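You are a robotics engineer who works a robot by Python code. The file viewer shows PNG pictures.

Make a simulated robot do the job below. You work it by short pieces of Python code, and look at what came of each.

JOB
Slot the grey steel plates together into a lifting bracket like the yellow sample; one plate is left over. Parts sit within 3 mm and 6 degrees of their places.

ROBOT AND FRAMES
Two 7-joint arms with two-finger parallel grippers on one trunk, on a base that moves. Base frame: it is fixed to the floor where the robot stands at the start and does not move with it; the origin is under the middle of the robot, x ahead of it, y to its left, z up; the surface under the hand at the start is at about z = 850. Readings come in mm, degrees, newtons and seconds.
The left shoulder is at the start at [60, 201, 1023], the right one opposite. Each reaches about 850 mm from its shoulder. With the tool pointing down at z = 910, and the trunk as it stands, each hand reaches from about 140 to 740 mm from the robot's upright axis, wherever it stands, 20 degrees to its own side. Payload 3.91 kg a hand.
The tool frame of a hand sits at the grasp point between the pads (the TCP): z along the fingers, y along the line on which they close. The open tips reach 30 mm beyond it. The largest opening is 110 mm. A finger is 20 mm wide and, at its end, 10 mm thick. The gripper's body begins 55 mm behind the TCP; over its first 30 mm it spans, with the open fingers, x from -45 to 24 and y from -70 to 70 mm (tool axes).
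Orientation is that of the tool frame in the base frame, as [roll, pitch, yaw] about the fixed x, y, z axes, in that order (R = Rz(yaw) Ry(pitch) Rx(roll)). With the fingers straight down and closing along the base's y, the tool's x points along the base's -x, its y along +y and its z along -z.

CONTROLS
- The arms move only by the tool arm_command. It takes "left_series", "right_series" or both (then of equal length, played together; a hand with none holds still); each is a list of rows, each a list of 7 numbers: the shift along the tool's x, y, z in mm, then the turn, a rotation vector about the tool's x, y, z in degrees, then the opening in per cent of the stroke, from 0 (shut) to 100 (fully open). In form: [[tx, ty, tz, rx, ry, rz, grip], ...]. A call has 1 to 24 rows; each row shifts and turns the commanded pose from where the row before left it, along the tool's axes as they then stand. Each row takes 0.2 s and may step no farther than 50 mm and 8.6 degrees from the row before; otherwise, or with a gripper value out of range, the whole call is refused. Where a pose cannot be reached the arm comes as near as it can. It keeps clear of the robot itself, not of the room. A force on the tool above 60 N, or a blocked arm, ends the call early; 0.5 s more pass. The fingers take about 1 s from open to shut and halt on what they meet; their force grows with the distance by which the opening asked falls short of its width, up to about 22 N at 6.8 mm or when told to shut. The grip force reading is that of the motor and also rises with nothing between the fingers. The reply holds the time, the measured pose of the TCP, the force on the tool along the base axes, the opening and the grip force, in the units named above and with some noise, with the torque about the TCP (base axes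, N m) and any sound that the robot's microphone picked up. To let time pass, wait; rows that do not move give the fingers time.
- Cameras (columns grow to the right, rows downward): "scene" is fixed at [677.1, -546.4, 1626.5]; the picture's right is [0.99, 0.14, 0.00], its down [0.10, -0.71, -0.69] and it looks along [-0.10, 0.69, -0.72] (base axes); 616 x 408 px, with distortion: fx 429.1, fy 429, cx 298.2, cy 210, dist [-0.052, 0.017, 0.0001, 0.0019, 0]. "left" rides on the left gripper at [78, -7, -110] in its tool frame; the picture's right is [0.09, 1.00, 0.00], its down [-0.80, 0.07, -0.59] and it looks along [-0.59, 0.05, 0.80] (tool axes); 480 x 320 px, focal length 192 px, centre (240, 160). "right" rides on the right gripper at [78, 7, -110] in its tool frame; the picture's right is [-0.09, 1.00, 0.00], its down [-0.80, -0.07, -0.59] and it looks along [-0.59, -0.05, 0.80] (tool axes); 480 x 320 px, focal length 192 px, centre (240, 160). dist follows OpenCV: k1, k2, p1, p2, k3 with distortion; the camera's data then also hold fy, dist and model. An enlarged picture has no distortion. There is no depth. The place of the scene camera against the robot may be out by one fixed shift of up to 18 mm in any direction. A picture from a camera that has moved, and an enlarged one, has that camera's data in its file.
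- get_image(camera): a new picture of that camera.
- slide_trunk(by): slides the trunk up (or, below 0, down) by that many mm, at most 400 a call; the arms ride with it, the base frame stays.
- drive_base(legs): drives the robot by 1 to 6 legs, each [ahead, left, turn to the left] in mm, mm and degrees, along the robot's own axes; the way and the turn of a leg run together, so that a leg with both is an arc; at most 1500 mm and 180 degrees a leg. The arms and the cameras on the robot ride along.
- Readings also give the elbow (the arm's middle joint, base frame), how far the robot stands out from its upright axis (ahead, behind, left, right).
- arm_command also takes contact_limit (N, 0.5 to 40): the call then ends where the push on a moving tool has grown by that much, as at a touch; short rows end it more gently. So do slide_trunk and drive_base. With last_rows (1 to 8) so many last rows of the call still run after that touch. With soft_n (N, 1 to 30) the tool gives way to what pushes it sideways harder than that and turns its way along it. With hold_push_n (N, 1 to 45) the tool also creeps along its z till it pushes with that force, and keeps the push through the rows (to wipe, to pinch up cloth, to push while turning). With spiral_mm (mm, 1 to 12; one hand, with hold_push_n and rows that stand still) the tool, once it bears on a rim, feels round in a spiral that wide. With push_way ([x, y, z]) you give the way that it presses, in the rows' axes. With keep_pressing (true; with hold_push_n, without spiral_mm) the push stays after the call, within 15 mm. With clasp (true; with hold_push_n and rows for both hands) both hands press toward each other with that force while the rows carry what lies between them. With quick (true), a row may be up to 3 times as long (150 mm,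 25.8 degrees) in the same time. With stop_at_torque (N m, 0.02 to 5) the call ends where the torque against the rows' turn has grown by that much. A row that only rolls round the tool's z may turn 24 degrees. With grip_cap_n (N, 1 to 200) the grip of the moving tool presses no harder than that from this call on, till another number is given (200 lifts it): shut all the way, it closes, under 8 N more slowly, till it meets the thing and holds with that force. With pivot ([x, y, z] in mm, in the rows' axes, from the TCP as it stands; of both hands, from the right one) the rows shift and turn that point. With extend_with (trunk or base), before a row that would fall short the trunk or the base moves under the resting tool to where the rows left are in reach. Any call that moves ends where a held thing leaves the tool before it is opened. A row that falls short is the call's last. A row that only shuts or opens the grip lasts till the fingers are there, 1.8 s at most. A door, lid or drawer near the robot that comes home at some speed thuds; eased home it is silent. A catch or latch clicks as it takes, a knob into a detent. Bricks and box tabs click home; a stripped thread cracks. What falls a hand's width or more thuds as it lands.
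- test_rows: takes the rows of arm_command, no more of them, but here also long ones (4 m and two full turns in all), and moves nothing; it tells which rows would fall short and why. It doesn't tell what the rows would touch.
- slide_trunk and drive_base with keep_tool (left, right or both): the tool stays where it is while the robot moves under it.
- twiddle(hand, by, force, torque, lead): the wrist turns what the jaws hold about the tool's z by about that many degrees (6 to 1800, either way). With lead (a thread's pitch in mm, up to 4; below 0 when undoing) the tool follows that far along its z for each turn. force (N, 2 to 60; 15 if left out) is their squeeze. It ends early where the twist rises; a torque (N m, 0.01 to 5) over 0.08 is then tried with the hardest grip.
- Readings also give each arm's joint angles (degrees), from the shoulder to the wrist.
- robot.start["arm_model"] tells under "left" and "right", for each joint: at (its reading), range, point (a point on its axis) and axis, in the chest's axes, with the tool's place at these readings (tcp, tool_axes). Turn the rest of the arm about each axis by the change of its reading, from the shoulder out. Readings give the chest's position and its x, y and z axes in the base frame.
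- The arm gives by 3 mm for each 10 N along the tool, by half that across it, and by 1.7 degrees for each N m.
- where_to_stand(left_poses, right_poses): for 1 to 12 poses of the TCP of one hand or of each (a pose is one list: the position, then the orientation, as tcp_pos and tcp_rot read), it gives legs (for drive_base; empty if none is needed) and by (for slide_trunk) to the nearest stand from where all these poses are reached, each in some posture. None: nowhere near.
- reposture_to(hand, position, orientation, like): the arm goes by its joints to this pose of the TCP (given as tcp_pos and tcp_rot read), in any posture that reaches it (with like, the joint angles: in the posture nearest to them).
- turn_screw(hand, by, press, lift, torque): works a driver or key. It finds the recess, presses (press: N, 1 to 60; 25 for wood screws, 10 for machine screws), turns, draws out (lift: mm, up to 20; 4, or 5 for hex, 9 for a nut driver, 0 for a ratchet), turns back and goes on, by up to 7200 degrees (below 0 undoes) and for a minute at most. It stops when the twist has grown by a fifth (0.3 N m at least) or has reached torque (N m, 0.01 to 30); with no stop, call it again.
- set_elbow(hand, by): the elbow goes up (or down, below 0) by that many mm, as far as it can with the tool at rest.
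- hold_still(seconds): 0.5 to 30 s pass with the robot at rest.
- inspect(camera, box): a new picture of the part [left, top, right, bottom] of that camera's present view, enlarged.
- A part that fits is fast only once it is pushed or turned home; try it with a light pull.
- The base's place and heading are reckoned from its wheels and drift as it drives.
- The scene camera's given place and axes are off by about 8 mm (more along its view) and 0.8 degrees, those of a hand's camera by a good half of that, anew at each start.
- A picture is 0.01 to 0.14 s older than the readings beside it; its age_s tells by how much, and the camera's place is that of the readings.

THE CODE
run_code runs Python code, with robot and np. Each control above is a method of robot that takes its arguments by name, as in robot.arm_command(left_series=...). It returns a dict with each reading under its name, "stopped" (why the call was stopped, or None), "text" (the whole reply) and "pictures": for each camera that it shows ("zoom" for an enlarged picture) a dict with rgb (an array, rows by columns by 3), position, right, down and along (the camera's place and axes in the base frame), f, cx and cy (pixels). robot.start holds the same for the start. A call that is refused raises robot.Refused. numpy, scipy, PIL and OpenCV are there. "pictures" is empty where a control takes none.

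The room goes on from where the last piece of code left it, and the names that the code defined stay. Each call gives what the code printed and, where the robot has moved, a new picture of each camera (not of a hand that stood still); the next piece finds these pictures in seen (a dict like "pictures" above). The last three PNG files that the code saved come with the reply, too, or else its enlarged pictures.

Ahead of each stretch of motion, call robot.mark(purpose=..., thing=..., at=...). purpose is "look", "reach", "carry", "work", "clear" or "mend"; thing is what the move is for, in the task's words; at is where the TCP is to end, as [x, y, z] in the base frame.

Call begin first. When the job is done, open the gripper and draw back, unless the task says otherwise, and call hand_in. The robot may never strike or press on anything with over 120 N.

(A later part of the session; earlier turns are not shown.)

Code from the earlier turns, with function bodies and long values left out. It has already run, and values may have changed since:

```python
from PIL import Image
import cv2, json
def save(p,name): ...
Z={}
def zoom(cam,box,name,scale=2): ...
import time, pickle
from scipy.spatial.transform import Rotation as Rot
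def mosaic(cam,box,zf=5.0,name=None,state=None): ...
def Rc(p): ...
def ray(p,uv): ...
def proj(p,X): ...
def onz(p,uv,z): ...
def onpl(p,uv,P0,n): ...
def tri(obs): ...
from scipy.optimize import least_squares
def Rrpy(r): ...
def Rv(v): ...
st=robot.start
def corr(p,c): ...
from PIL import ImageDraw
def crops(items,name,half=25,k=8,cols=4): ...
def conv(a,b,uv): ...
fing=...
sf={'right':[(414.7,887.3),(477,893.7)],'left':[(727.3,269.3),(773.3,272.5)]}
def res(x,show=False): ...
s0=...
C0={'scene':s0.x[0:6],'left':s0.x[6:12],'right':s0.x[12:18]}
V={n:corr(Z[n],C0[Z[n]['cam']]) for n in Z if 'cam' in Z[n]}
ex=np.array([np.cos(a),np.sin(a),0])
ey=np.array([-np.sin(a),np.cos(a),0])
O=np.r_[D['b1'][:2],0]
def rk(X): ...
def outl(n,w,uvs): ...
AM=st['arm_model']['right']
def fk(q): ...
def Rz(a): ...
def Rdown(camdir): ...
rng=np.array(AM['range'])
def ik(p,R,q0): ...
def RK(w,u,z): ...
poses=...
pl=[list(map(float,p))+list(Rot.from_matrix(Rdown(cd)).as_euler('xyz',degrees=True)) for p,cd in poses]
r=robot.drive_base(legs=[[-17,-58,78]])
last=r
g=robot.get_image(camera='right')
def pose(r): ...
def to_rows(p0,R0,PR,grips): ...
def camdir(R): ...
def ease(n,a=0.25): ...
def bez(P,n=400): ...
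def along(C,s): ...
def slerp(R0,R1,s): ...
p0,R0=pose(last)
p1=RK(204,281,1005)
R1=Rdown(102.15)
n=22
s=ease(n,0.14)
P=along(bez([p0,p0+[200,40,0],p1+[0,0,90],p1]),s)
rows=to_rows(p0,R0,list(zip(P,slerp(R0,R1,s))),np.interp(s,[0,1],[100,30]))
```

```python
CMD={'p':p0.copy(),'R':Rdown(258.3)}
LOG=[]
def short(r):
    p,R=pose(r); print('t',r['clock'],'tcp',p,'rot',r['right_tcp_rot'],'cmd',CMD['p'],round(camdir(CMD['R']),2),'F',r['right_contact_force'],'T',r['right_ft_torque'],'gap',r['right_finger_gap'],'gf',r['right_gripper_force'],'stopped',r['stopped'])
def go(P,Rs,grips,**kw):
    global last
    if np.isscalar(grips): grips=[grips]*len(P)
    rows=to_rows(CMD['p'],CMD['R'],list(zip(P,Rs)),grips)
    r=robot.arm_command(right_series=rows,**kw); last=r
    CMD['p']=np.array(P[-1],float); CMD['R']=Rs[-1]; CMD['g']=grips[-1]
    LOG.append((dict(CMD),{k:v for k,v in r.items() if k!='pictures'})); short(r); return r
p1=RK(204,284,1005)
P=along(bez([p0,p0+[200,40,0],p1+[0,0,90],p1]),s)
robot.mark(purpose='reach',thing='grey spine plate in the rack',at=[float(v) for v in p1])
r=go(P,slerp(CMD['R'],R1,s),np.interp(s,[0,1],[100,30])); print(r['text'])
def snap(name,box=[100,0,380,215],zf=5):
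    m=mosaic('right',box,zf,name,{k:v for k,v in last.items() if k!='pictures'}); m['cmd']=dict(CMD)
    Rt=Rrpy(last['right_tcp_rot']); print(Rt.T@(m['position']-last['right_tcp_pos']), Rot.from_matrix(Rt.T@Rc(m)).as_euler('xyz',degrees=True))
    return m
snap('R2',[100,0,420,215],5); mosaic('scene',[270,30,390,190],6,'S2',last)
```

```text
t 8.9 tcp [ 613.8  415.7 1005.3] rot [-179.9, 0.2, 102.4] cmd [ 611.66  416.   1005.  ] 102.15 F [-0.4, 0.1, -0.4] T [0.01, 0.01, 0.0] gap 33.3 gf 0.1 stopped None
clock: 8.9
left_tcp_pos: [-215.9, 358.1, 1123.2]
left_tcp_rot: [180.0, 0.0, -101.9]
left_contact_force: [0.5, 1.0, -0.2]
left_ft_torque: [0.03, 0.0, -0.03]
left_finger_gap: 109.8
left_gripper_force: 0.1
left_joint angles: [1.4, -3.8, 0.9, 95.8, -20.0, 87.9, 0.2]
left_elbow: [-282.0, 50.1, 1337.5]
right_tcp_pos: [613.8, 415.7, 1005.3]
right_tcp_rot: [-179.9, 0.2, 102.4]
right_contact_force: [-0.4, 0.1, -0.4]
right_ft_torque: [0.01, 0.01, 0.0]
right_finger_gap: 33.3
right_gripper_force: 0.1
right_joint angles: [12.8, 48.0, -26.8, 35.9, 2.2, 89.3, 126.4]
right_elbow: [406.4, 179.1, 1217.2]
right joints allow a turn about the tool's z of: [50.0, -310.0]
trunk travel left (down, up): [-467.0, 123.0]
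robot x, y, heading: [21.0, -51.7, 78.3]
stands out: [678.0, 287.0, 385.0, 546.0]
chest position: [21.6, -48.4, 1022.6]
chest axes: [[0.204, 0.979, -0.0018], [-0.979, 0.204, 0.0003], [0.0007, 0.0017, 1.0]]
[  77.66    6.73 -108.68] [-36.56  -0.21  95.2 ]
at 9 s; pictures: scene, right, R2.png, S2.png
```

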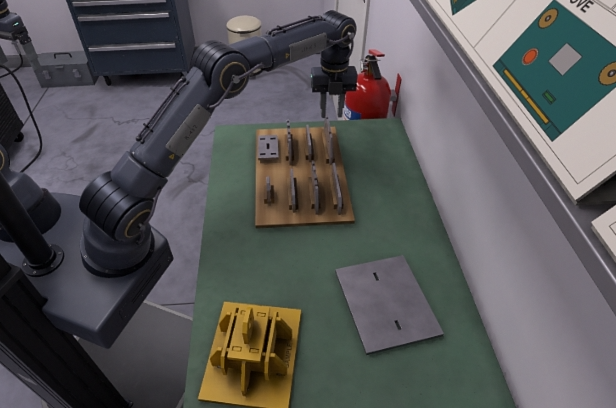

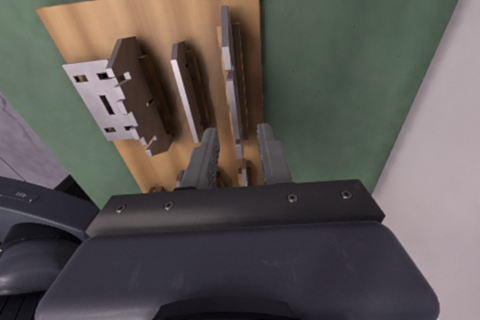

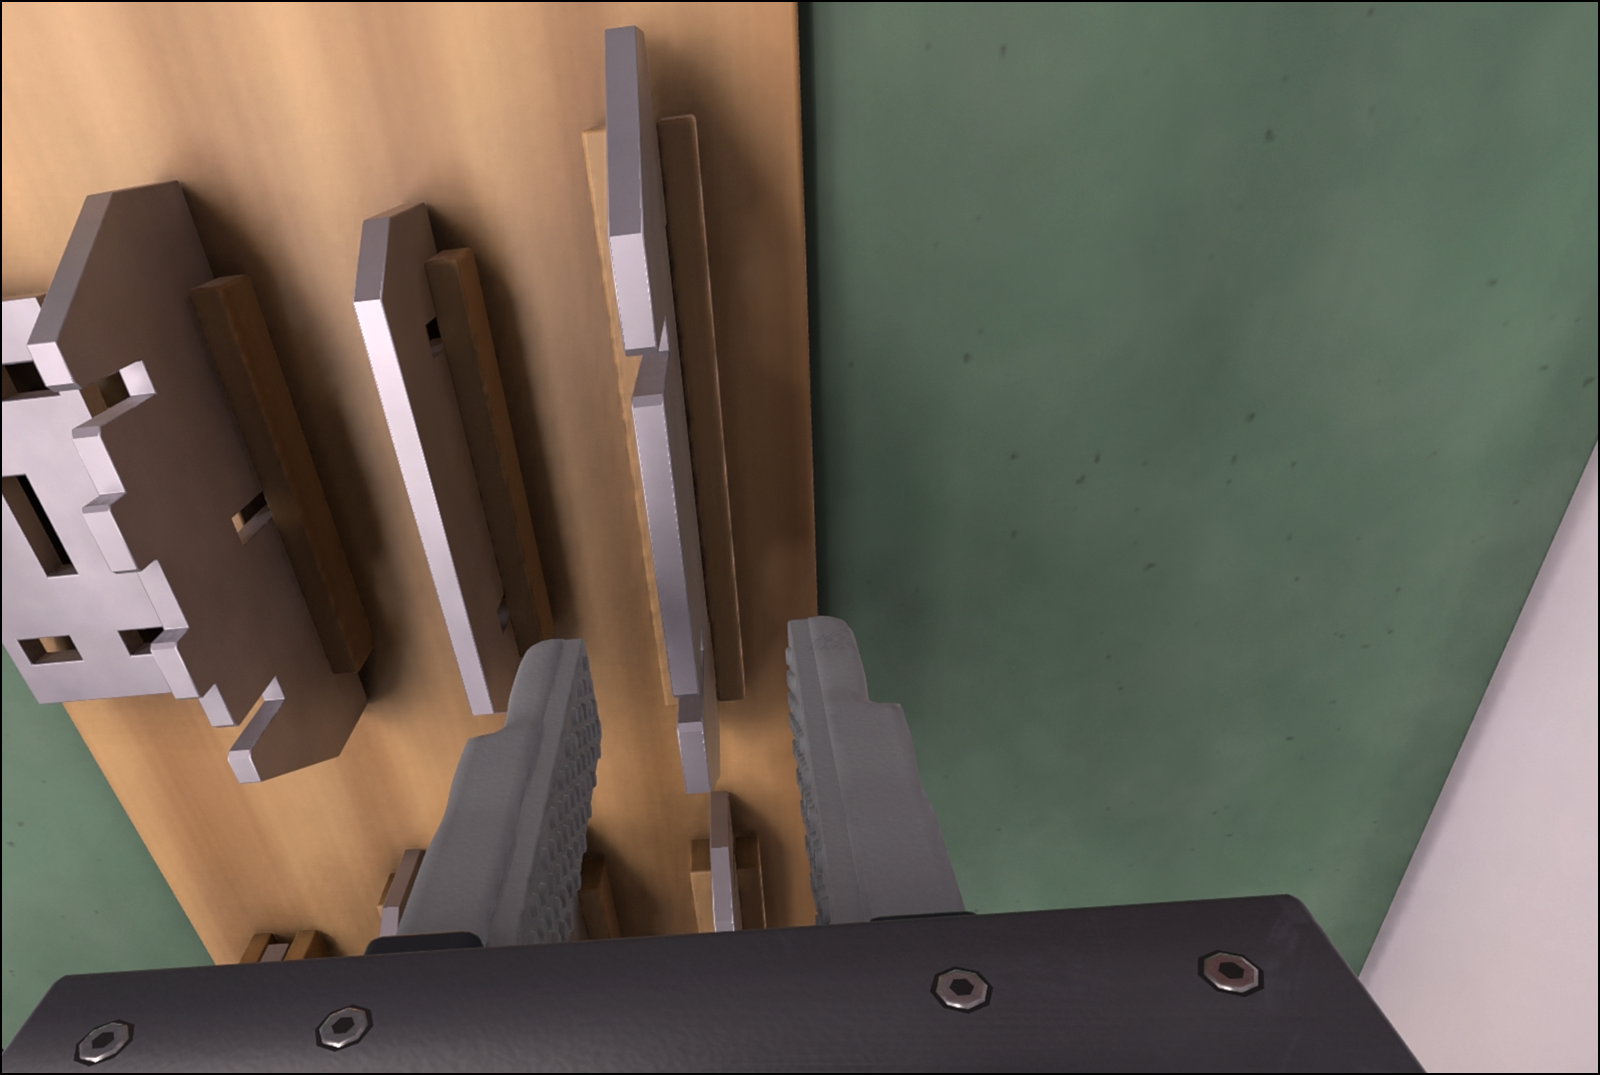

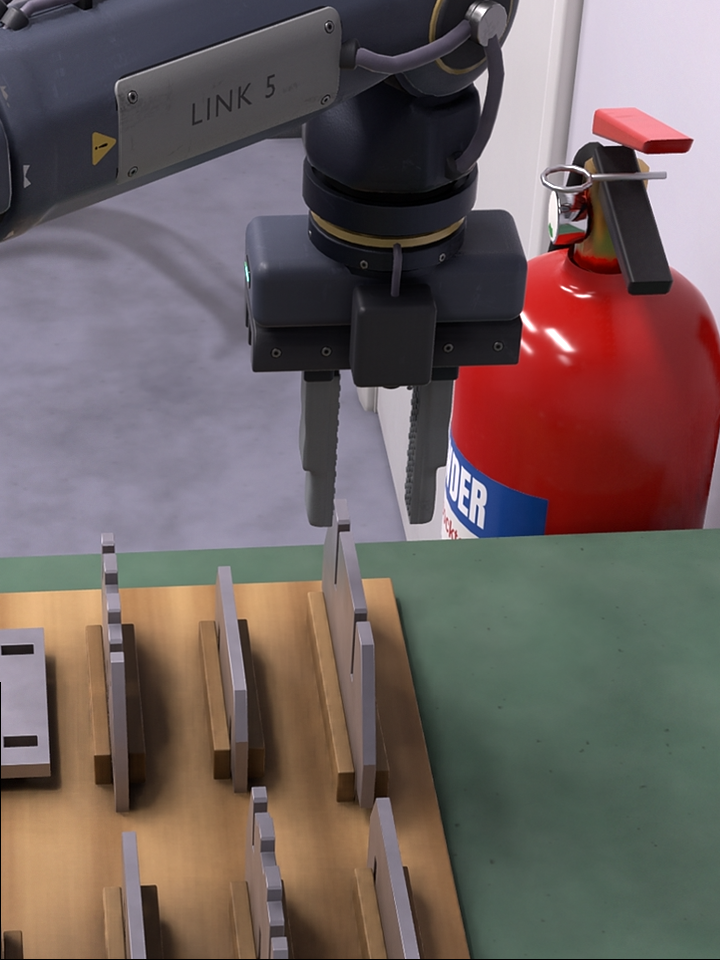

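```python
print(seen.keys(), seen['left']['position'] if 'left' in seen else None, robot.get_image(camera='left')['pictures']['left']['position'])
PV={}; PP={}
def par(n,v,sd): PV[n]=np.array(v,float); PP[n]=(np.array(v,float),np.broadcast_to(np.array(sd,float),np.shape(v)).copy())
def mir(h): h=np.array(h,float); return np.r_[h,(h*[-1,1])[::-1]]
def rect(cx,cy,a,b): return np.array([[cx-a,cy-b],[cx+a,cy-b],[cx+a,cy+b],[cx-a,cy+b]],float)
par('g',[3,3.5,1.5,35,38,15,60],[.02,.3,.3,.7,.7,.7,.7])  # half thick, half slot, chamfer, cross pos, side pos, tab pos, base tab pos
par('spine',[85,58,-43,-70,-35],1.5); par('cross',[70,50,-40,-70,-25,-35,7,8,1.5],1.); par('side',[60,48,-20,-50,-25],1.); par('spare',[75,63,50],3.)
par('cap',[28,51.3,7.7,4,4.5,12.5,8],1.); par('lug',[12,24,-18,-50,4],[2,2,3,2,.3]); par('base',[80,100,3.5,10.5,8],[.7,.7,.5,.7,.5]); par('board',[117,194,10],4)
def shape(k,P):
    t,s,c,xc,xs,xt,xb=P['g']
    if k=='spine':
        L,T,sh,b,d=P[k]; return 'up',t,[mir([(xc-s-c,0),(xc-s,-c),(xc-s,d),(xc+s,d),(xc+s,-c),(xc+s+c,0),(T,0),(L,sh),(L,b),(xb+10,b),(xb+10,b-6.5),(xb+8.5,b-8),(xb-8.5,b-8),(xb-10,b-6.5),(xb-10,b)])]
    if k=='cross':
        L,T,sh,b,d,d2,tw,th,tc=P[k]; return 'up',t,[mir([(xt-tw,0),(xt-tw,th-tc),(xt-tw+tc,th),(xt+tw-tc,th),(xt+tw,th-tc),(xt+tw,0),(xs-s-c,0),(xs-s,-c),(xs-s,d),(xs+s,d),(xs+s,-c),(xs+s+c,0),(T,0),(L,sh),(L,b),(s+c,b),(s,b+c),(s,d2)])]
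    if k in('side','spare'):
        L,T,sh,b,d=P['side']
        if k=='spare': L,T,xc=P[k]
        return 'up',t,[mir([(T,0),(L,sh),(L,b),(xc+s+c,b),(xc+s,b+c),(xc+s,d),(xc-s,d),(xc-s,b+c),(xc-s-c,b)])]
    if k=='lug':
        T,L,sh,b,tt=P[k]; return 'up',tt,[mir([(T,0),(L,sh),(L,b),(12,b),(12,b-6.5),(10.5,b-8)])]
    if k=='cap':
        a,b,ha,hb,sa,sb,th=P[k]; return 'flat',th,[rect(0,0,a,b),rect(0,0,sa,sb)]+[rect(i*xt,j*xc,ha,hb) for i in(-1,1) for j in(-1,1)]
    if k=='base':
        a,b,ha,hb,th=P[k]; return 'flat',th,[rect(0,0,a,b),rect(0,xb,ha,hb),rect(0,-xb,ha,hb)]
def edges(sh):
    kind,t,loops=sh; A=[];B=[]
    for l in loops:
        if kind=='up': f=np.c_[np.full(len(l),-t),l]; b=np.c_[np.full(len(l),t),l]
        else: f=np.c_[l,np.zeros(len(l))]; b=np.c_[l,np.full(len(l),-t)]
        A+=[f,b,f]; B+=[np.roll(f,-1,0),np.roll(b,-1,0),b]
    return np.concatenate(A),np.concatenate(B)
def P6(v): return v[:3],Rot.from_euler('ZYX',[v[5],v[4],v[3]],degrees=True).as_matrix()
RN={'right':Rot.from_euler('xyz',[-36.5,0,95.0],degrees=True).as_matrix(),'left':Rot.from_euler('xyz',[-36.5,0,85.0],degrees=True).as_matrix()}
TN={'right':np.array([78,7,-110.]),'left':np.array([78,-7,-110.])}
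def tcp_from_cam(p,h='right'):
    R=Rc(p)@RN[h].T; return np.array(p['position'])-R@TN[h],R
for h in('left','right'): par('he_'+h,np.r_[C0[h],0],[4,4,7,.4,.4,.4,.7]); PP['he_'+h][0][:]=0
par('he_scene',np.r_[C0['scene'],0],[15,15,15,1,1,1,.7]); par('fing',s0.x[18:24],[.5,.3,3,3,3,3])
VW={}  # view -> dict(objs=[(pose name,shape,held?)], hand=pose name)
HP={}
def hand(hn,P):
    p,R=HP[hn][:2]; v=P[hn]; return p+v[:3],Rv(v[3:])@R
def vcam(n,P):
    z=Z[n]; c=P['he_'+z['cam']]
    if z['cam']=='scene': p,R=z['position'],z.setdefault('_R',Rc(z))
    else:
        pt,Rt=hand(VW[n]['hand'],P); p=pt+Rt@TN[z['cam']]; R=Rt@RN[z['cam']]
    return p+R@c[:3],R@Rv(c[3:6]),z['f']*(1+c[6]/100),z['cx'],z['cy']
def prj(cam,X):
    c=(X-cam[0])@cam[1]; return np.c_[cam[3]+cam[2]*c[:,0]/c[:,2],cam[4]+cam[2]*c[:,1]/c[:,2]]
RH=np.array([[0,1,0],[1,0,0],[0,0,-1.]]) # hand-up frame: x = tool y, y = tool x (to the camera), z up
def opose(n,o,P):
    p,R=P6(P[o])
    if o.endswith('_h'):
        pt,Rt=hand(VW[n]['hand'],P); return pt+Rt@RH@p,Rt@RH@R
    return p,R
OS={}
def obj(o,k,v,sd=(4,4,2,.3,1,1.5)): OS[o]=k; par(o,v,sd)
for o,k,w,u,z in[('spine_r','spine',204,284,939.5),('sideA_r','side',149,284,910.5),('crossA_r','cross',94,284,930.8),('cap_r','cap',34.2,284,876.9),('lug_r','lug',35,94,919),('sideB_r','side',94.5,94,910.5),('crossB_r','cross',149,94,930.5),('spare_r','spare',204,94,910.5)]:
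    obj(o,k,np.r_[RK(w,u,z),0,0,12.15],(10,10,3,.3,1,1.5))
obj('base_0','base',[784.5,-64.8,857.7,0,0,22.5],(10,10,3,.1,.1,2))
RACK=[o for o in OS if o.endswith('_r')]
def boxes(n,P):
    out=[]
    for o,l in[('spine_r',65),('sideA_r',45),('crossA_r',45),('lug_r',24),('sideB_r',45),('crossB_r',45),('spare_r',45)]:
        p,R=P6(P[o]*[1,1,0,0,0,1]); 
        for sx in(-1,1): out.append((p,R,np.array([sx*7.7-4.3,-l-2,850]),np.array([sx*7.7+4.3,l+2,878.])))
        out.append((p,R,np.array([-12,-100,850]),np.array([12,100,861.5])))
    if VW[n].get('hand'):
        pt,Rt=hand(VW[n]['hand'],P); g=HP[VW[n]['hand']][2]/2
        for lo,hi in[([-11.5,g-.3,-60],[11.5,g+11,31]),([-11.5,-g-11,-60],[11.5,-g+.3,31]),([-13.5,g,-60],[13.5,g+16,8]),([-13.5,-g-16,-60],[13.5,-g,8]),([-46,-72,-200],[26,72,-56])]:
            out.append((pt,Rt,np.array(lo,float),np.array(hi,float)))
    return out
from matplotlib.path import Path
```

```text
dict_keys(['scene', 'right', 'left']) [-224.2  280.8 1235. ] [-224.2  280.8 1235. ]
Traceback (most recent call last):
  File "code17", line 75, in <module>
    from matplotlib.path import Path
ModuleNotFoundError: No module named 'matplotlib'
at 9 s; pictures: none, as the robot has not moved
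```

```python
from scipy import ndimage as ndi
def slab(o,D,lo,hi):
    with np.errstate(divide='ignore',invalid='ignore'):
        a=(lo-o)/D; b=(hi-o)/D
    return np.maximum(np.minimum(a,b).max(1),0),np.minimum(np.maximum(a,b).min(1),1)
def visible(n,X,P):
    cam=vcam(n,P); C=cam[0]; vis=((X-C)@cam[1])[:,2]>10
    for p,R,lo,hi in boxes(n,P):
        t0,t1=slab(R.T@(C-p),(X-C)@R,lo,hi); vis&=~(t1>t0)
    for o in VW[n]['objs']:
        p,R=opose(n,o,P); kind,t,loops=shape(OS[o],P); K=8
        m=np.zeros((220*K,220*K),np.uint8)
        for i,l in enumerate(loops): cv2.fillPoly(m,[np.round((l+110)*K).astype(np.int32)],0 if i else 1)
        m=cv2.erode(m,np.ones((3,3),np.uint8)); l=loops[0]; e=.05
        if kind=='up': lo=np.r_[-t+e,l.min(0)]; hi=np.r_[t-e,l.max(0)]; ax=[1,2]
        else: lo=np.r_[l.min(0),-t+e]; hi=np.r_[l.max(0),-e]; ax=[0,1]
        oo=R.T@(C-p); Dd=(X-C)@R; t0,t1=slab(oo,Dd,lo,hi); idx=np.where((t1>t0)&vis)[0]
        if len(idx):
            tt=t0[idx,None]+(t1-t0)[idx,None]*np.linspace(0,1,40); Q=oo+Dd[idx,None,:]*tt[...,None]
            ij=np.round((Q[...,ax]+110)*K).astype(int); vis[idx[m[ij[...,1],ij[...,0]].any(1)]]=False
    return vis
def samples(n,P,step=5):
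    cam=vcam(n,P); out=[]; H,W=Z[n]['rgb'].shape[:2]
    for o in VW[n]['objs']:
        p,R=opose(n,o,P); A,B=edges(shape(OS[o],P)); A=A@R.T+p; B=B@R.T+p
        ok=(((A-cam[0])@cam[1])[:,2]>20)&(((B-cam[0])@cam[1])[:,2]>20)
        a,b=prj(cam,A),prj(cam,B); L=np.linalg.norm(b-a,axis=1); E=[];T=[]
        for i in np.where(ok&(L>7))[0]:
            k=int(min(400,max(1,(L[i]-5)//step))); E+=[i]*k; T+=list((2.5+(np.arange(k)+.5)/k*(L[i]-5))/L[i])
        if not E: continue
        E=np.array(E);T=np.array(T); X=A[E]+(B-A)[E]*T[:,None]; uv=prj(cam,X); tg=((b-a)/np.maximum(L,1e-6)[:,None])[E]
        k=(uv[:,0]>12)&(uv[:,0]<W-12)&(uv[:,1]>12)&(uv[:,1]<H-12)
        for bx in VW[n].get('mask',[]): k&=~((uv[:,0]>bx[0])&(uv[:,0]<bx[2])&(uv[:,1]>bx[1])&(uv[:,1]<bx[3]))
        if k.any(): k[k]=visible(n,X[k],P)
        if k.any(): out.append((o,E[k],uv[k],tg[k],X[k]))
    return out
OB={}
def measure(n,rad,thr=2.5):
    z=Z[n]
    if '_im' not in z: z['_im']=cv2.GaussianBlur(z['rgb'].astype(np.float32),(0,0),0.7)
    S=samples(n,PV); ob=[]
    if not S: OB[n]=[]; return
    allu=np.concatenate([s[2] for s in S]); allt=np.concatenate([s[3] for s in S]); alle=np.concatenate([s[1]+1000*i for i,s in enumerate(S)])
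    for i,(o,E,uv,tg,X) in enumerate(S):
        nr=np.c_[-tg[:,1],tg[:,0]]; d=np.arange(-rad-1,rad+1.01,.5)
        Q=uv[:,None,None,:]+nr[:,None,None,:]*d[None,:,None,None]+tg[:,None,None,:]*np.array([-2,-1,0,1,2.])[None,None,:,None]-.5
        I=np.stack([ndi.map_coordinates(z['_im'][...,c],[Q[...,1],Q[...,0]],order=1,mode='nearest').mean(2) for c in range(3)],-1)
        G=np.linalg.norm(I[:,2:]-I[:,:-2],axis=2)/1.73; dd=d[1:-1]
        # neighbouring parallel model edges bound the search
        df=allu[None]-uv[:,None]; dn=(df*nr[:,None]).sum(2); dt=np.abs((df*tg[:,None]).sum(2)); nb=(dt<4)&(alle[None]!=(E+1000*i)[:,None])&(np.abs(tg@allt.T)>.8)
        hi=np.where(nb&(dn>=0),dn,99).min(1); lo=np.where(nb&(dn<0),dn,-99).max(1)
        pk=np.zeros_like(G,bool); pk[:,1:-1]=(G[:,1:-1]>=G[:,:-2])&(G[:,1:-1]>G[:,2:])
        sc=G*pk*np.exp(-.5*(dd/(rad*.8))**2)
        if rad<=4: sc=sc*((dd[None]<hi[:,None]/2)&(dd[None]>lo[:,None]/2))
        j=np.clip(sc.argmax(1),1,len(dd)-2); ar=np.arange(len(j)); g0,g1,g2=G[ar,j-1],G[ar,j],G[ar,j+1]
        off=dd[j]+.5*np.clip(.5*(g0-g2)/(g0-2*g1+g2-1e-9),-1,1)
        k=(sc[ar,j]>0)&(g1>thr)&(np.minimum(hi,-lo)>3.0)
        if OS[o]=='base': k&=X[:,2]>PV[o][2]-3
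        if k.any():
            cnt=np.bincount(E[k])[E[k]]
            ob.append((o,E[k],(uv+nr*off[:,None])[k],np.minimum(1,g1[k]/8)*np.minimum(1,np.sqrt(6/cnt))))
    OB[n]=ob
def vres(n,P,EC):
    cam=vcam(n,P); r=[np.zeros(0)]
    for o,E,q,w in OB[n]:
        p,R=opose(n,o,P); k=OS[o]
        if k not in EC: EC[k]=edges(shape(k,P))
        A,B=EC[k]; a=prj(cam,A@R.T+p)[E]; b=prj(cam,B@R.T+p)[E]; t=b-a; t/=np.linalg.norm(t,axis=1)[:,None]
        e=(t[:,0]*(q-a)[:,1]-t[:,1]*(q-a)[:,0]); c=ROB[0]
        r.append(w*np.sign(e)*c*np.sqrt(np.log1p((e/c)**2))/1.0)
    return np.concatenate(r)
ROB=[1.]
XP=[] # (view, hand, tool-points fn, uv, sd)
def fpts(P):
    g=P['fing']; return np.array([[sx*g[0],sy*55,g[1]] for sy in(-1,1) for sx in (1,-1)]+[[g[2],y,g[3]] for y in (-g[4],-g[5],g[5],g[4])])
def xres(P):
    r=[np.zeros(0)]
    for n,hn,fn,uv,sd in XP:
        pt,Rt=hand(hn,P); r.append((prj(vcam(n,P),fn(P)@Rt.T+pt)-uv).ravel()/sd)
    return np.concatenate(r)
def deps(n): return set(['g','he_'+Z[n]['cam'],VW[n].get('hand')]+[o for o,*_ in OB[n]]+[OS[o] for o,*_ in OB[n]]+['side'])
COV={}
def solve(views,free,it=8):
    idx={};k=0
    for f in free: idx[f]=k; k+=len(PV[f])
    for _ in range(it):
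        Hh=np.zeros((k,k)); b=np.zeros(k); cost=0
        for n in list(views)+[None]:
            EC={}
            fn=(lambda P,EC:vres(n,P,EC)) if n else (lambda P,EC:xres(P))
            r0=fn(PV,EC)
            if not len(r0): continue
            dp=deps(n) if n else set(['fing','he_left','he_right','he_scene']+[x[1] for x in XP]); cols=[];J=[]
            for f in free:
                if f in dp:
                    for i in range(len(PV[f])):
                        P=dict(PV); P[f]=PV[f].copy(); P[f][i]+=1e-4
                        J.append((fn(P,{} if f in SH else EC)-r0)/1e-4); cols.append(idx[f]+i)
            cost+=r0@r0
            if cols: J=np.array(J); Hh[np.ix_(cols,cols)]+=J@J.T; b[cols]+=J@r0
        for f in free:
            m,sd=PP[f]; ii=idx[f]+np.arange(len(m)); Hh[ii,ii]+=1/sd**2; b[ii]+=(PV[f]-m)/sd**2
        dx=-np.linalg.solve(Hh,b)*0.7
        for f in free: PV[f]=PV[f]+dx[idx[f]:idx[f]+len(PV[f])]
    sd=np.sqrt(np.diag(np.linalg.inv(Hh)))
    for f in free: COV[f]=sd[idx[f]:idx[f]+len(PV[f])]
    return cost
SH=['g','spine','cross','side','spare','cap','lug','base']
def fit(views,free,rads=(8,5,3,3),it=5):
    for rad in rads:
        for n in views: measure(n,rad)
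        ROB[0]=max(.8,rad/3); c=solve(views,free,it)
    print('fit',{n:(len(vres(n,PV,{})),round(float(np.sqrt(np.mean(vres(n,PV,{})**2))),2)) for n in views})
def overlay(n,name,k=1,box=None):
    im=Image.fromarray(Z[n]['rgb']); im=im.resize((im.width*k,im.height*k),Image.BICUBIC); d=ImageDraw.Draw(im)
    for o,E,uv,tg,X in samples(n,PV,4):
        for u,v in uv*k: d.rectangle([u-1,v-1,u,v],fill=(255,0,0) if o.endswith('_h') else (0,255,255))
    if box: im=im.crop([b*k for b in box])
    im.save(name)
def addhand(hn,p,gap,sd=(.7,.7,.7,.15,.15,.15),h='right'):
    HP[hn]=tcp_from_cam(p,h)+(gap,); par(hn,np.zeros(6),sd)
addhand('hL0',Z['L0'],110,(6,6,.7,.1,.1,.7),'left'); addhand('h0',Z['R0'],110,(6,6,.7,.1,.1,.7)); addhand('h1',Z['R1'],110); addhand('h2',Z['R2'],33.3)
for n,hn in[('L0','hL0'),('L0f','hL0'),('R0','h0'),('R0f','h0'),('R1','h1'),('R2','h2'),('S2','h2'),('S_rack',None),('S_f0',None)]: VW[n]=dict(objs=list(RACK),hand=hn)
VW['S_base']=dict(objs=['base_0'],hand=None)
XP+=[('L0f','hL0',fpts,np.array(fing['L0f']),1.5),('R0f','h0',fpts,np.array(fing['R0f']),1.),('S_f0','hL0',lambda P:fpts(P)[2:4],np.array(sf['left']),1.5),('S_f0','h0',lambda P:fpts(P)[2:4],np.array(sf['right']),1.5)]
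for h in HP: print(h,HP[h][0],Rot.from_matrix(HP[h][1]).as_euler('xyz',degrees=True))
t=time.time(); fit(['L0','R0','S_rack','S_base'],RACK+['base_0','he_left','he_right','he_scene','fing']+SH,(5,4,3)); print(time.time()-t)
overlay('R0','o1.png'); overlay('R1','o2.png'); overlay('R2','o3.png')
```

```text
hL0 [ 350.22  315.71 1124.28] [ 179.98   -0.09 -179.96]
h0 [ 369.55  -82.31 1135.04] [179.98   0.03 179.96]
h1 [ 177.72  291.82 1135.99] [-179.98   -0.23 -101.71]
h2 [ 612.95  415.1  1004.08] [-179.69    0.25  102.2 ]
fit {'L0': (976, 0.17), 'R0': (1093, 0.23), 'S_rack': (831, 0.27), 'S_base': (439, 0.04)}
4.815141439437866
at 9 s; pictures: o1.png, o2.png, o3.png
```

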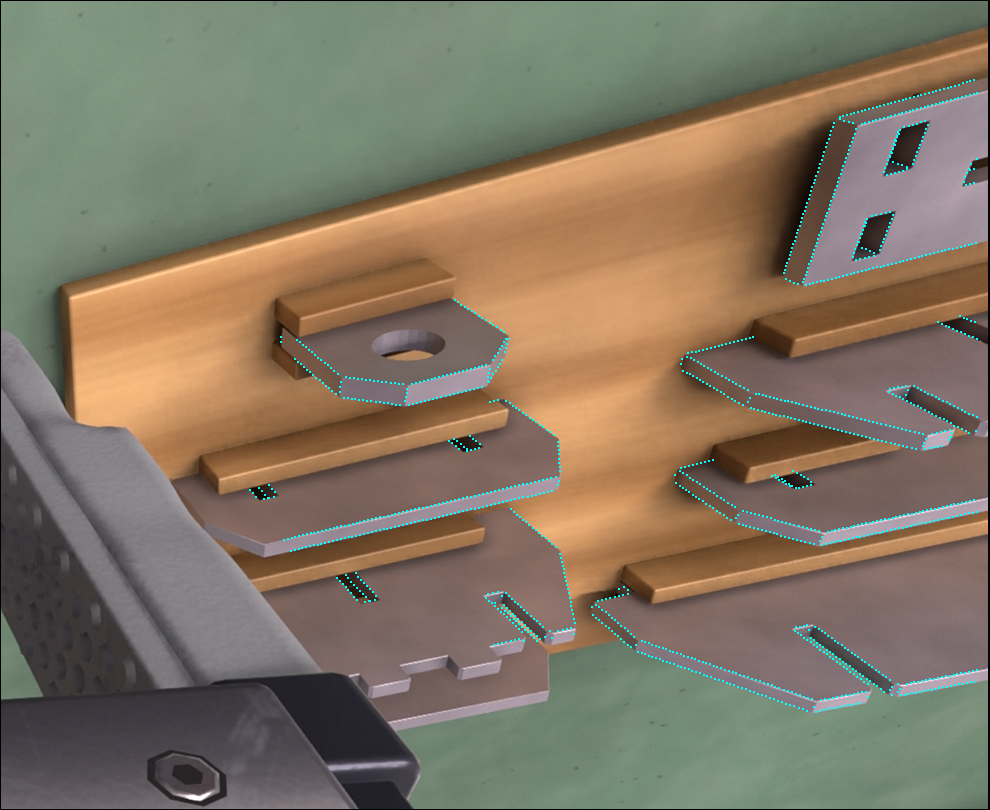

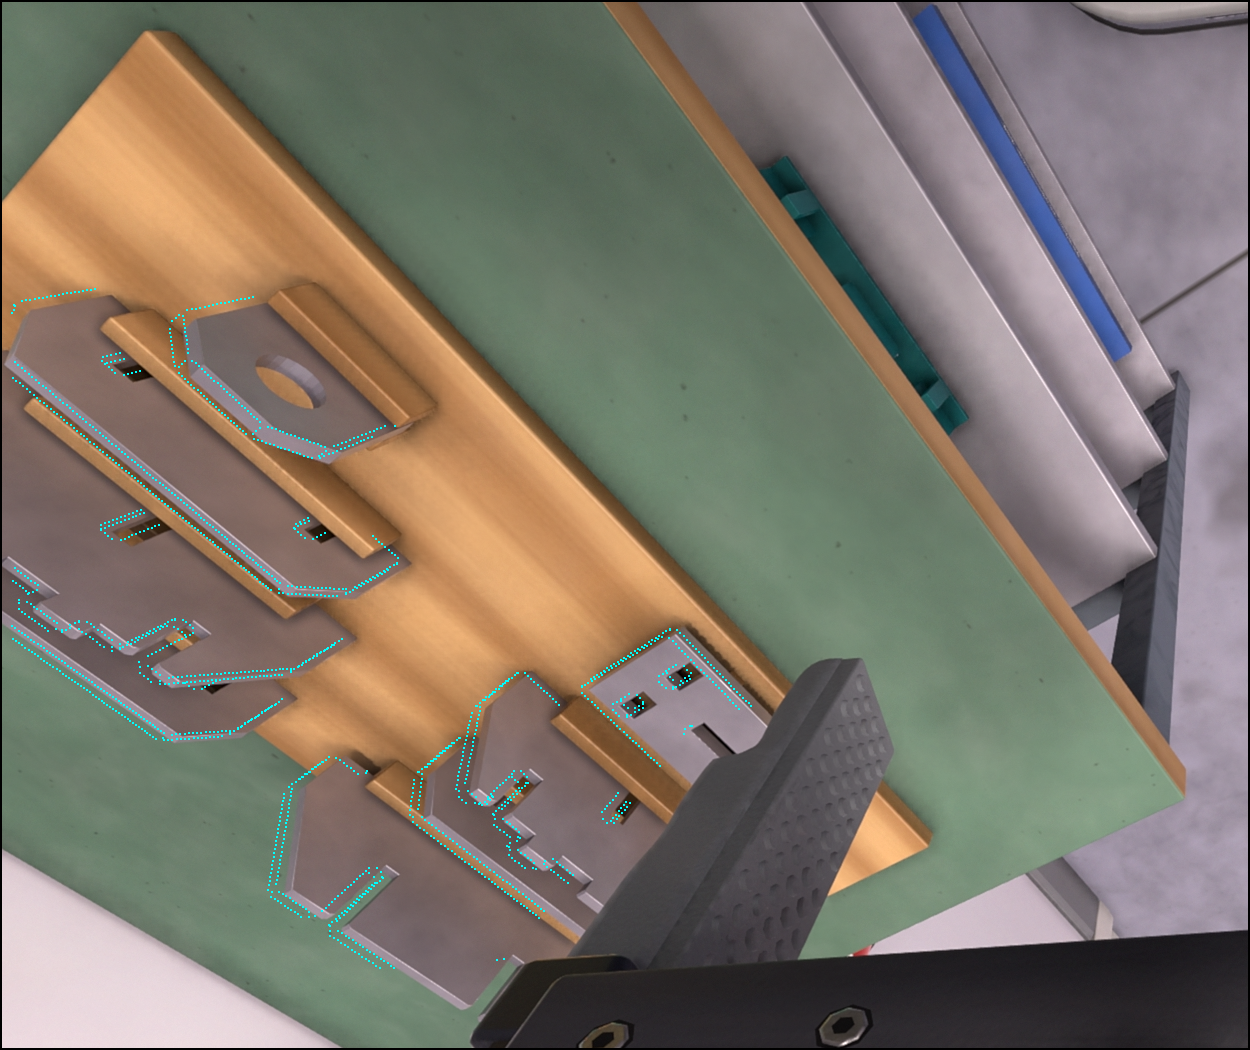

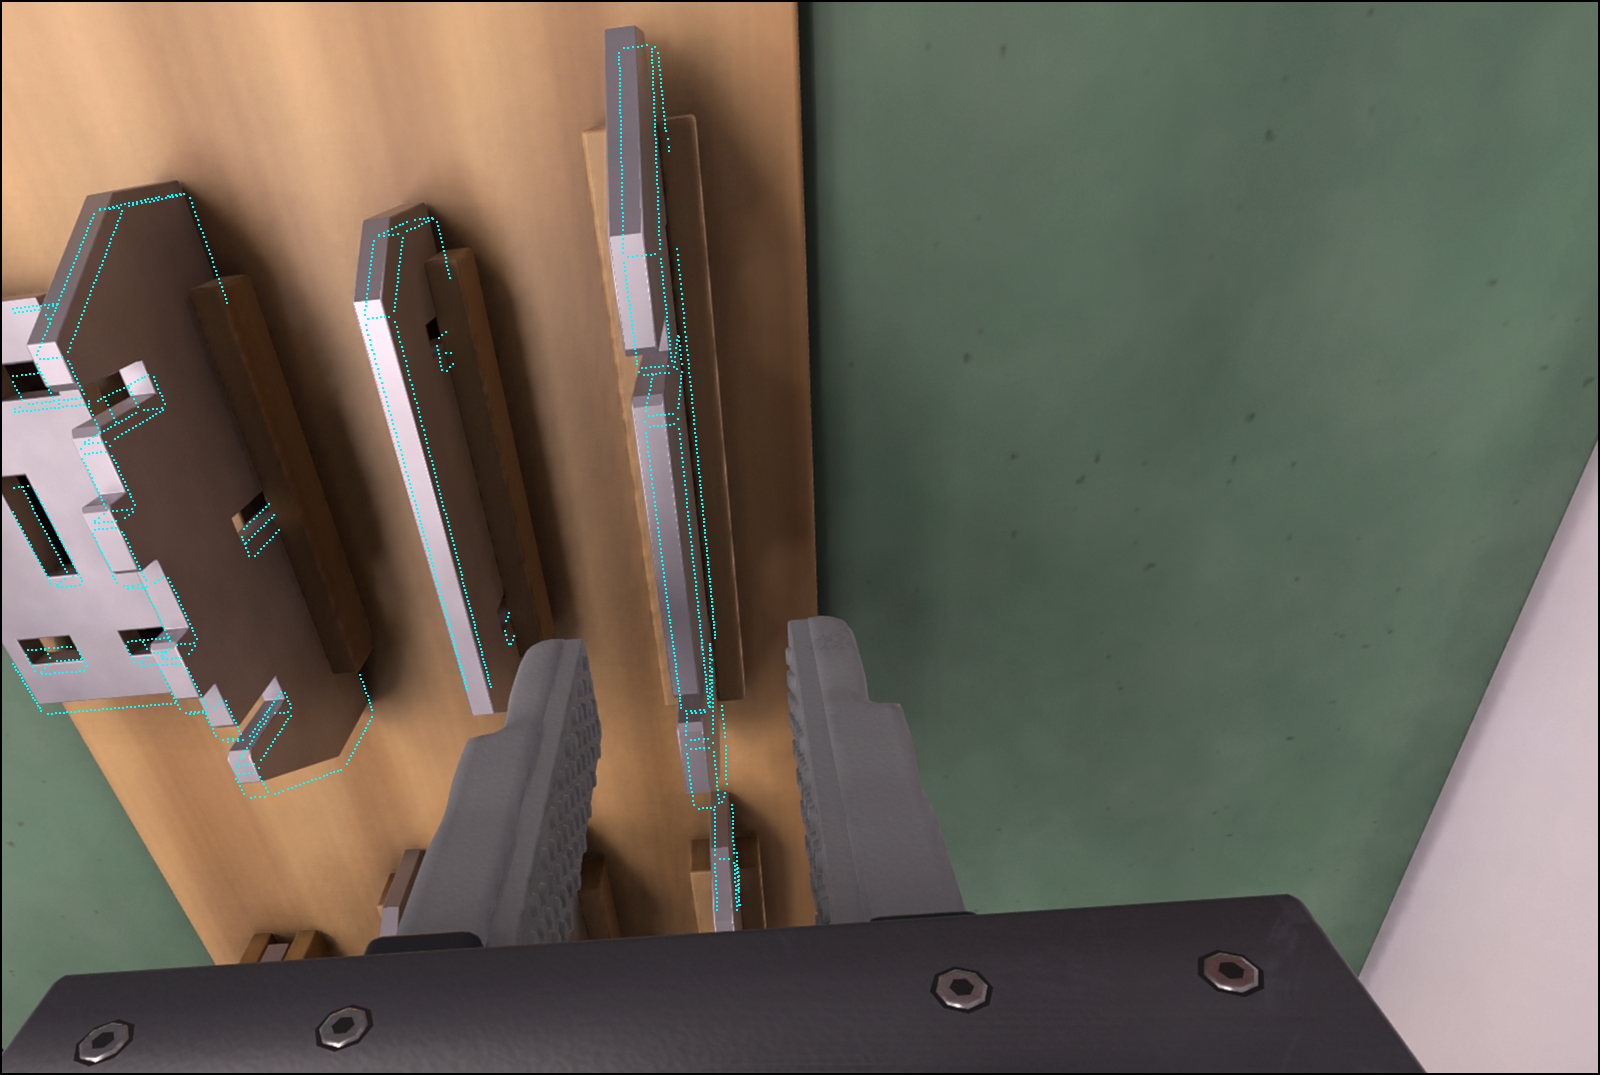

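```python
import itertools
def coarse(n,name,rngs,only=None,sig=1.5):
    z=Z[n]; im=cv2.GaussianBlur(z['rgb'].astype(np.float32),(0,0),sig); gx=cv2.Sobel(im,cv2.CV_32F,1,0)/8; gy=cv2.Sobel(im,cv2.CV_32F,0,1)/8; H,W=gx.shape[:2]
    S=[s for s in samples(n,PV,6) if (s[0] in only if only else not s[0].endswith('_h'))]; loc=[]
    for o,E,uv,tg,X in S:
        p,R=opose(n,o,PV); loc.append((o,(X-p)@R,np.c_[-tg[:,1],tg[:,0]],np.minimum(1,np.sqrt(4/np.bincount(E)[E]))))
    best=[]
    for d in itertools.product(*[r for _,r in rngs]):
        P=dict(PV); v=PV[name].copy(); v[[i for i,_ in rngs]]+=d; P[name]=v; cam=vcam(n,P); sc=0
        for o,Xl,nr,w in loc:
            p,R=opose(n,o,P); uv=prj(cam,Xl@R.T+p).astype(int); i=np.clip(uv[:,1],0,H-1); j=np.clip(uv[:,0],0,W-1)
            sc+=(w*np.minimum(np.linalg.norm(gx[i,j]*nr[:,:1]+gy[i,j]*nr[:,1:],axis=1),10)).sum()
        best.append((sc,d))
    best.sort(reverse=True); v=PV[name].copy(); v[[i for i,_ in rngs]]+=best[0][1]; PV[name]=v; print('coarse',n,name,np.array(best[0][1]),round(best[0][0]),round(np.median([b[0] for b in best])))
def addhand(hn,p,sd=(.8,.8,.8,.15,.15,.15),h='right'):
    a,Ra=tcp_from_cam(p,h); s_=p['state']; b,Rb=np.array(s_[h+'_tcp_pos']),Rrpy(s_[h+'_tcp_rot'])
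    HP[hn]=((a+b)/2,slerp(Ra,Rb,[.5])[0],s_[h+'_finger_gap']); par(hn,np.zeros(6),sd)
addhand('h1',Z['R1']); addhand('h2',Z['R2'])
ar=np.arange
coarse('R1','h1',[(0,ar(-8,8.1,1)),(1,ar(-8,8.1,1)),(2,ar(-3,3.1,1.5))]); coarse('R2','h2',[(0,ar(-6,6.1,.6)),(1,ar(-6,6.1,.6)),(2,ar(-3,3.1,1.5))])
fit(['R1','R2'],['h1','h2'],(6,4,3)); print(PV['h1'],PV['h2'])
ALLV=['L0','R0','S_rack','S_base','R1','R2']
CAL=['he_left','he_right','he_scene','fing']
fit(ALLV,RACK+['base_0','h0','hL0','h1','h2']+CAL+SH,(4,3,3))
def show(ks):
    for k in ks: print(k,PV[k],'+-',COV.get(k))
show(RACK+['base_0','h0','hL0','h1','h2']+CAL+SH)
overlay('R1','o2.png'); overlay('R2','o3.png')
```

```text
coarse R1 h1 [ 1. -3.  3.] 5141 1925
coarse R2 h2 [ 2.4 -1.8  3. ] 5860 1747
fit {'R1': (982, 0.28), 'R2': (1284, 0.45)}
[ 2.25 -2.5   1.89  0.39 -0.01 -0.3 ] [ 2.32 -2.63  2.13 -0.18  0.08 -0.38]
fit {'L0': (956, 0.18), 'R0': (1081, 0.23), 'S_rack': (839, 0.3), 'S_base': (439, 0.03), 'R1': (975, 0.27), 'R2': (1259, 0.33)}
spine_r [607.51 420.46 939.82   0.05  -0.15  12.58] +- [0.69 0.66 0.61 0.09 0.1  0.1 ]
sideA_r [554.07 408.62 910.79  -0.03  -0.22  12.53] +- [0.66 0.63 0.61 0.11 0.18 0.11]
crossA_r [500.58 396.63 930.76   0.04  -0.06  12.55] +- [0.62 0.61 0.57 0.07 0.1  0.1 ]
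cap_r [442.26 383.68 876.89   0.01  -0.21  12.5 ] +- [0.62 0.6  0.62 0.09 0.14 0.11]
lug_r [483.23 198.69 919.82   0.02  -0.23  12.34] +- [0.66 0.65 0.58 0.15 0.22 0.18]
sideB_r [541.57 211.73 910.75  -0.01  -0.29  12.54] +- [0.68 0.67 0.6  0.12 0.19 0.11]
crossB_r [595.14 223.72 930.65  -0.02  -0.12  12.56] +- [0.7  0.7  0.6  0.1  0.14 0.12]
spare_r [648.73 235.64 910.58   0.09  -0.26  12.54] +- [0.74 0.78 0.68 0.22 0.19 0.13]
base_0 [782.82 -59.11 858.31   0.     0.    22.86] +- [1.12 2.18 2.34 0.1  0.09 0.12]
h0 [-2.27  3.64  0.37 -0.01  0.01  0.29] +- [0.98 0.92 0.48 0.07 0.07 0.1 ]
hL0 [-1.38  2.03 -1.63  0.    0.06  0.28] +- [0.65 0.66 0.46 0.07 0.08 0.12]
h1 [ 0.45 -0.38  0.38  0.13 -0.   -0.06] +- [0.68 0.68 0.54 0.1  0.09 0.09]
h2 [-0.08  0.08  1.13 -0.07 -0.02 -0.11] +- [0.67 0.68 0.49 0.1  0.09 0.09]
he_left [ 2.99  4.64 12.22 -0.11  0.31 -0.3  -0.16] +- [0.13 0.3  0.36 0.1  0.06 0.05 0.15]
he_right [ 2.75 -0.47 -5.33 -0.23 -0.53  0.26 -0.12] +- [0.21 0.3  0.36 0.08 0.07 0.04 0.14]
he_scene [  1.2   13.3  -12.63   0.03  -0.81  -0.57   0.69] +- [2.   1.45 4.55 0.07 0.1  0.09 0.37]
fing [  9.69  30.04  23.77 -63.26  44.84  24.61] +- [0.06 0.29 0.62 0.62 0.52 0.29]
g [ 2.95  3.43  1.42 34.89 37.83 14.95 59.97] +- [0.01 0.02 0.04 0.06 0.07 0.04 0.22]
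spine [ 84.65  56.83 -44.81 -69.55 -35.26] +- [0.15 0.11 0.3  0.2  0.22]
cross [ 69.66  49.78 -39.64 -70.   -24.99 -34.25   6.9    7.46   0.96] +- [0.12 0.09 0.22 1.   0.09 0.17 0.05 0.06 0.07]
side [ 59.72  47.75 -19.86 -50.   -24.7 ] +- [0.1  0.1  0.16 0.81 0.13]
spare [74.61 62.53 51.57] +- [0.4  0.4  0.43]
cap [27.85 51.7   7.79  3.96  4.36 13.52  7.75] +- [0.07 0.09 0.05 0.03 0.06 0.07 0.08]
lug [ 11.98  24.85 -13.04 -51.77   3.97] +- [0.09 0.07 0.16 0.28 0.04]
base [79.82 99.97  3.52 10.6   8.  ] +- [0.28 0.34 0.07 0.12 0.5 ]
at 9 s; pictures: o2.png, o3.png
```

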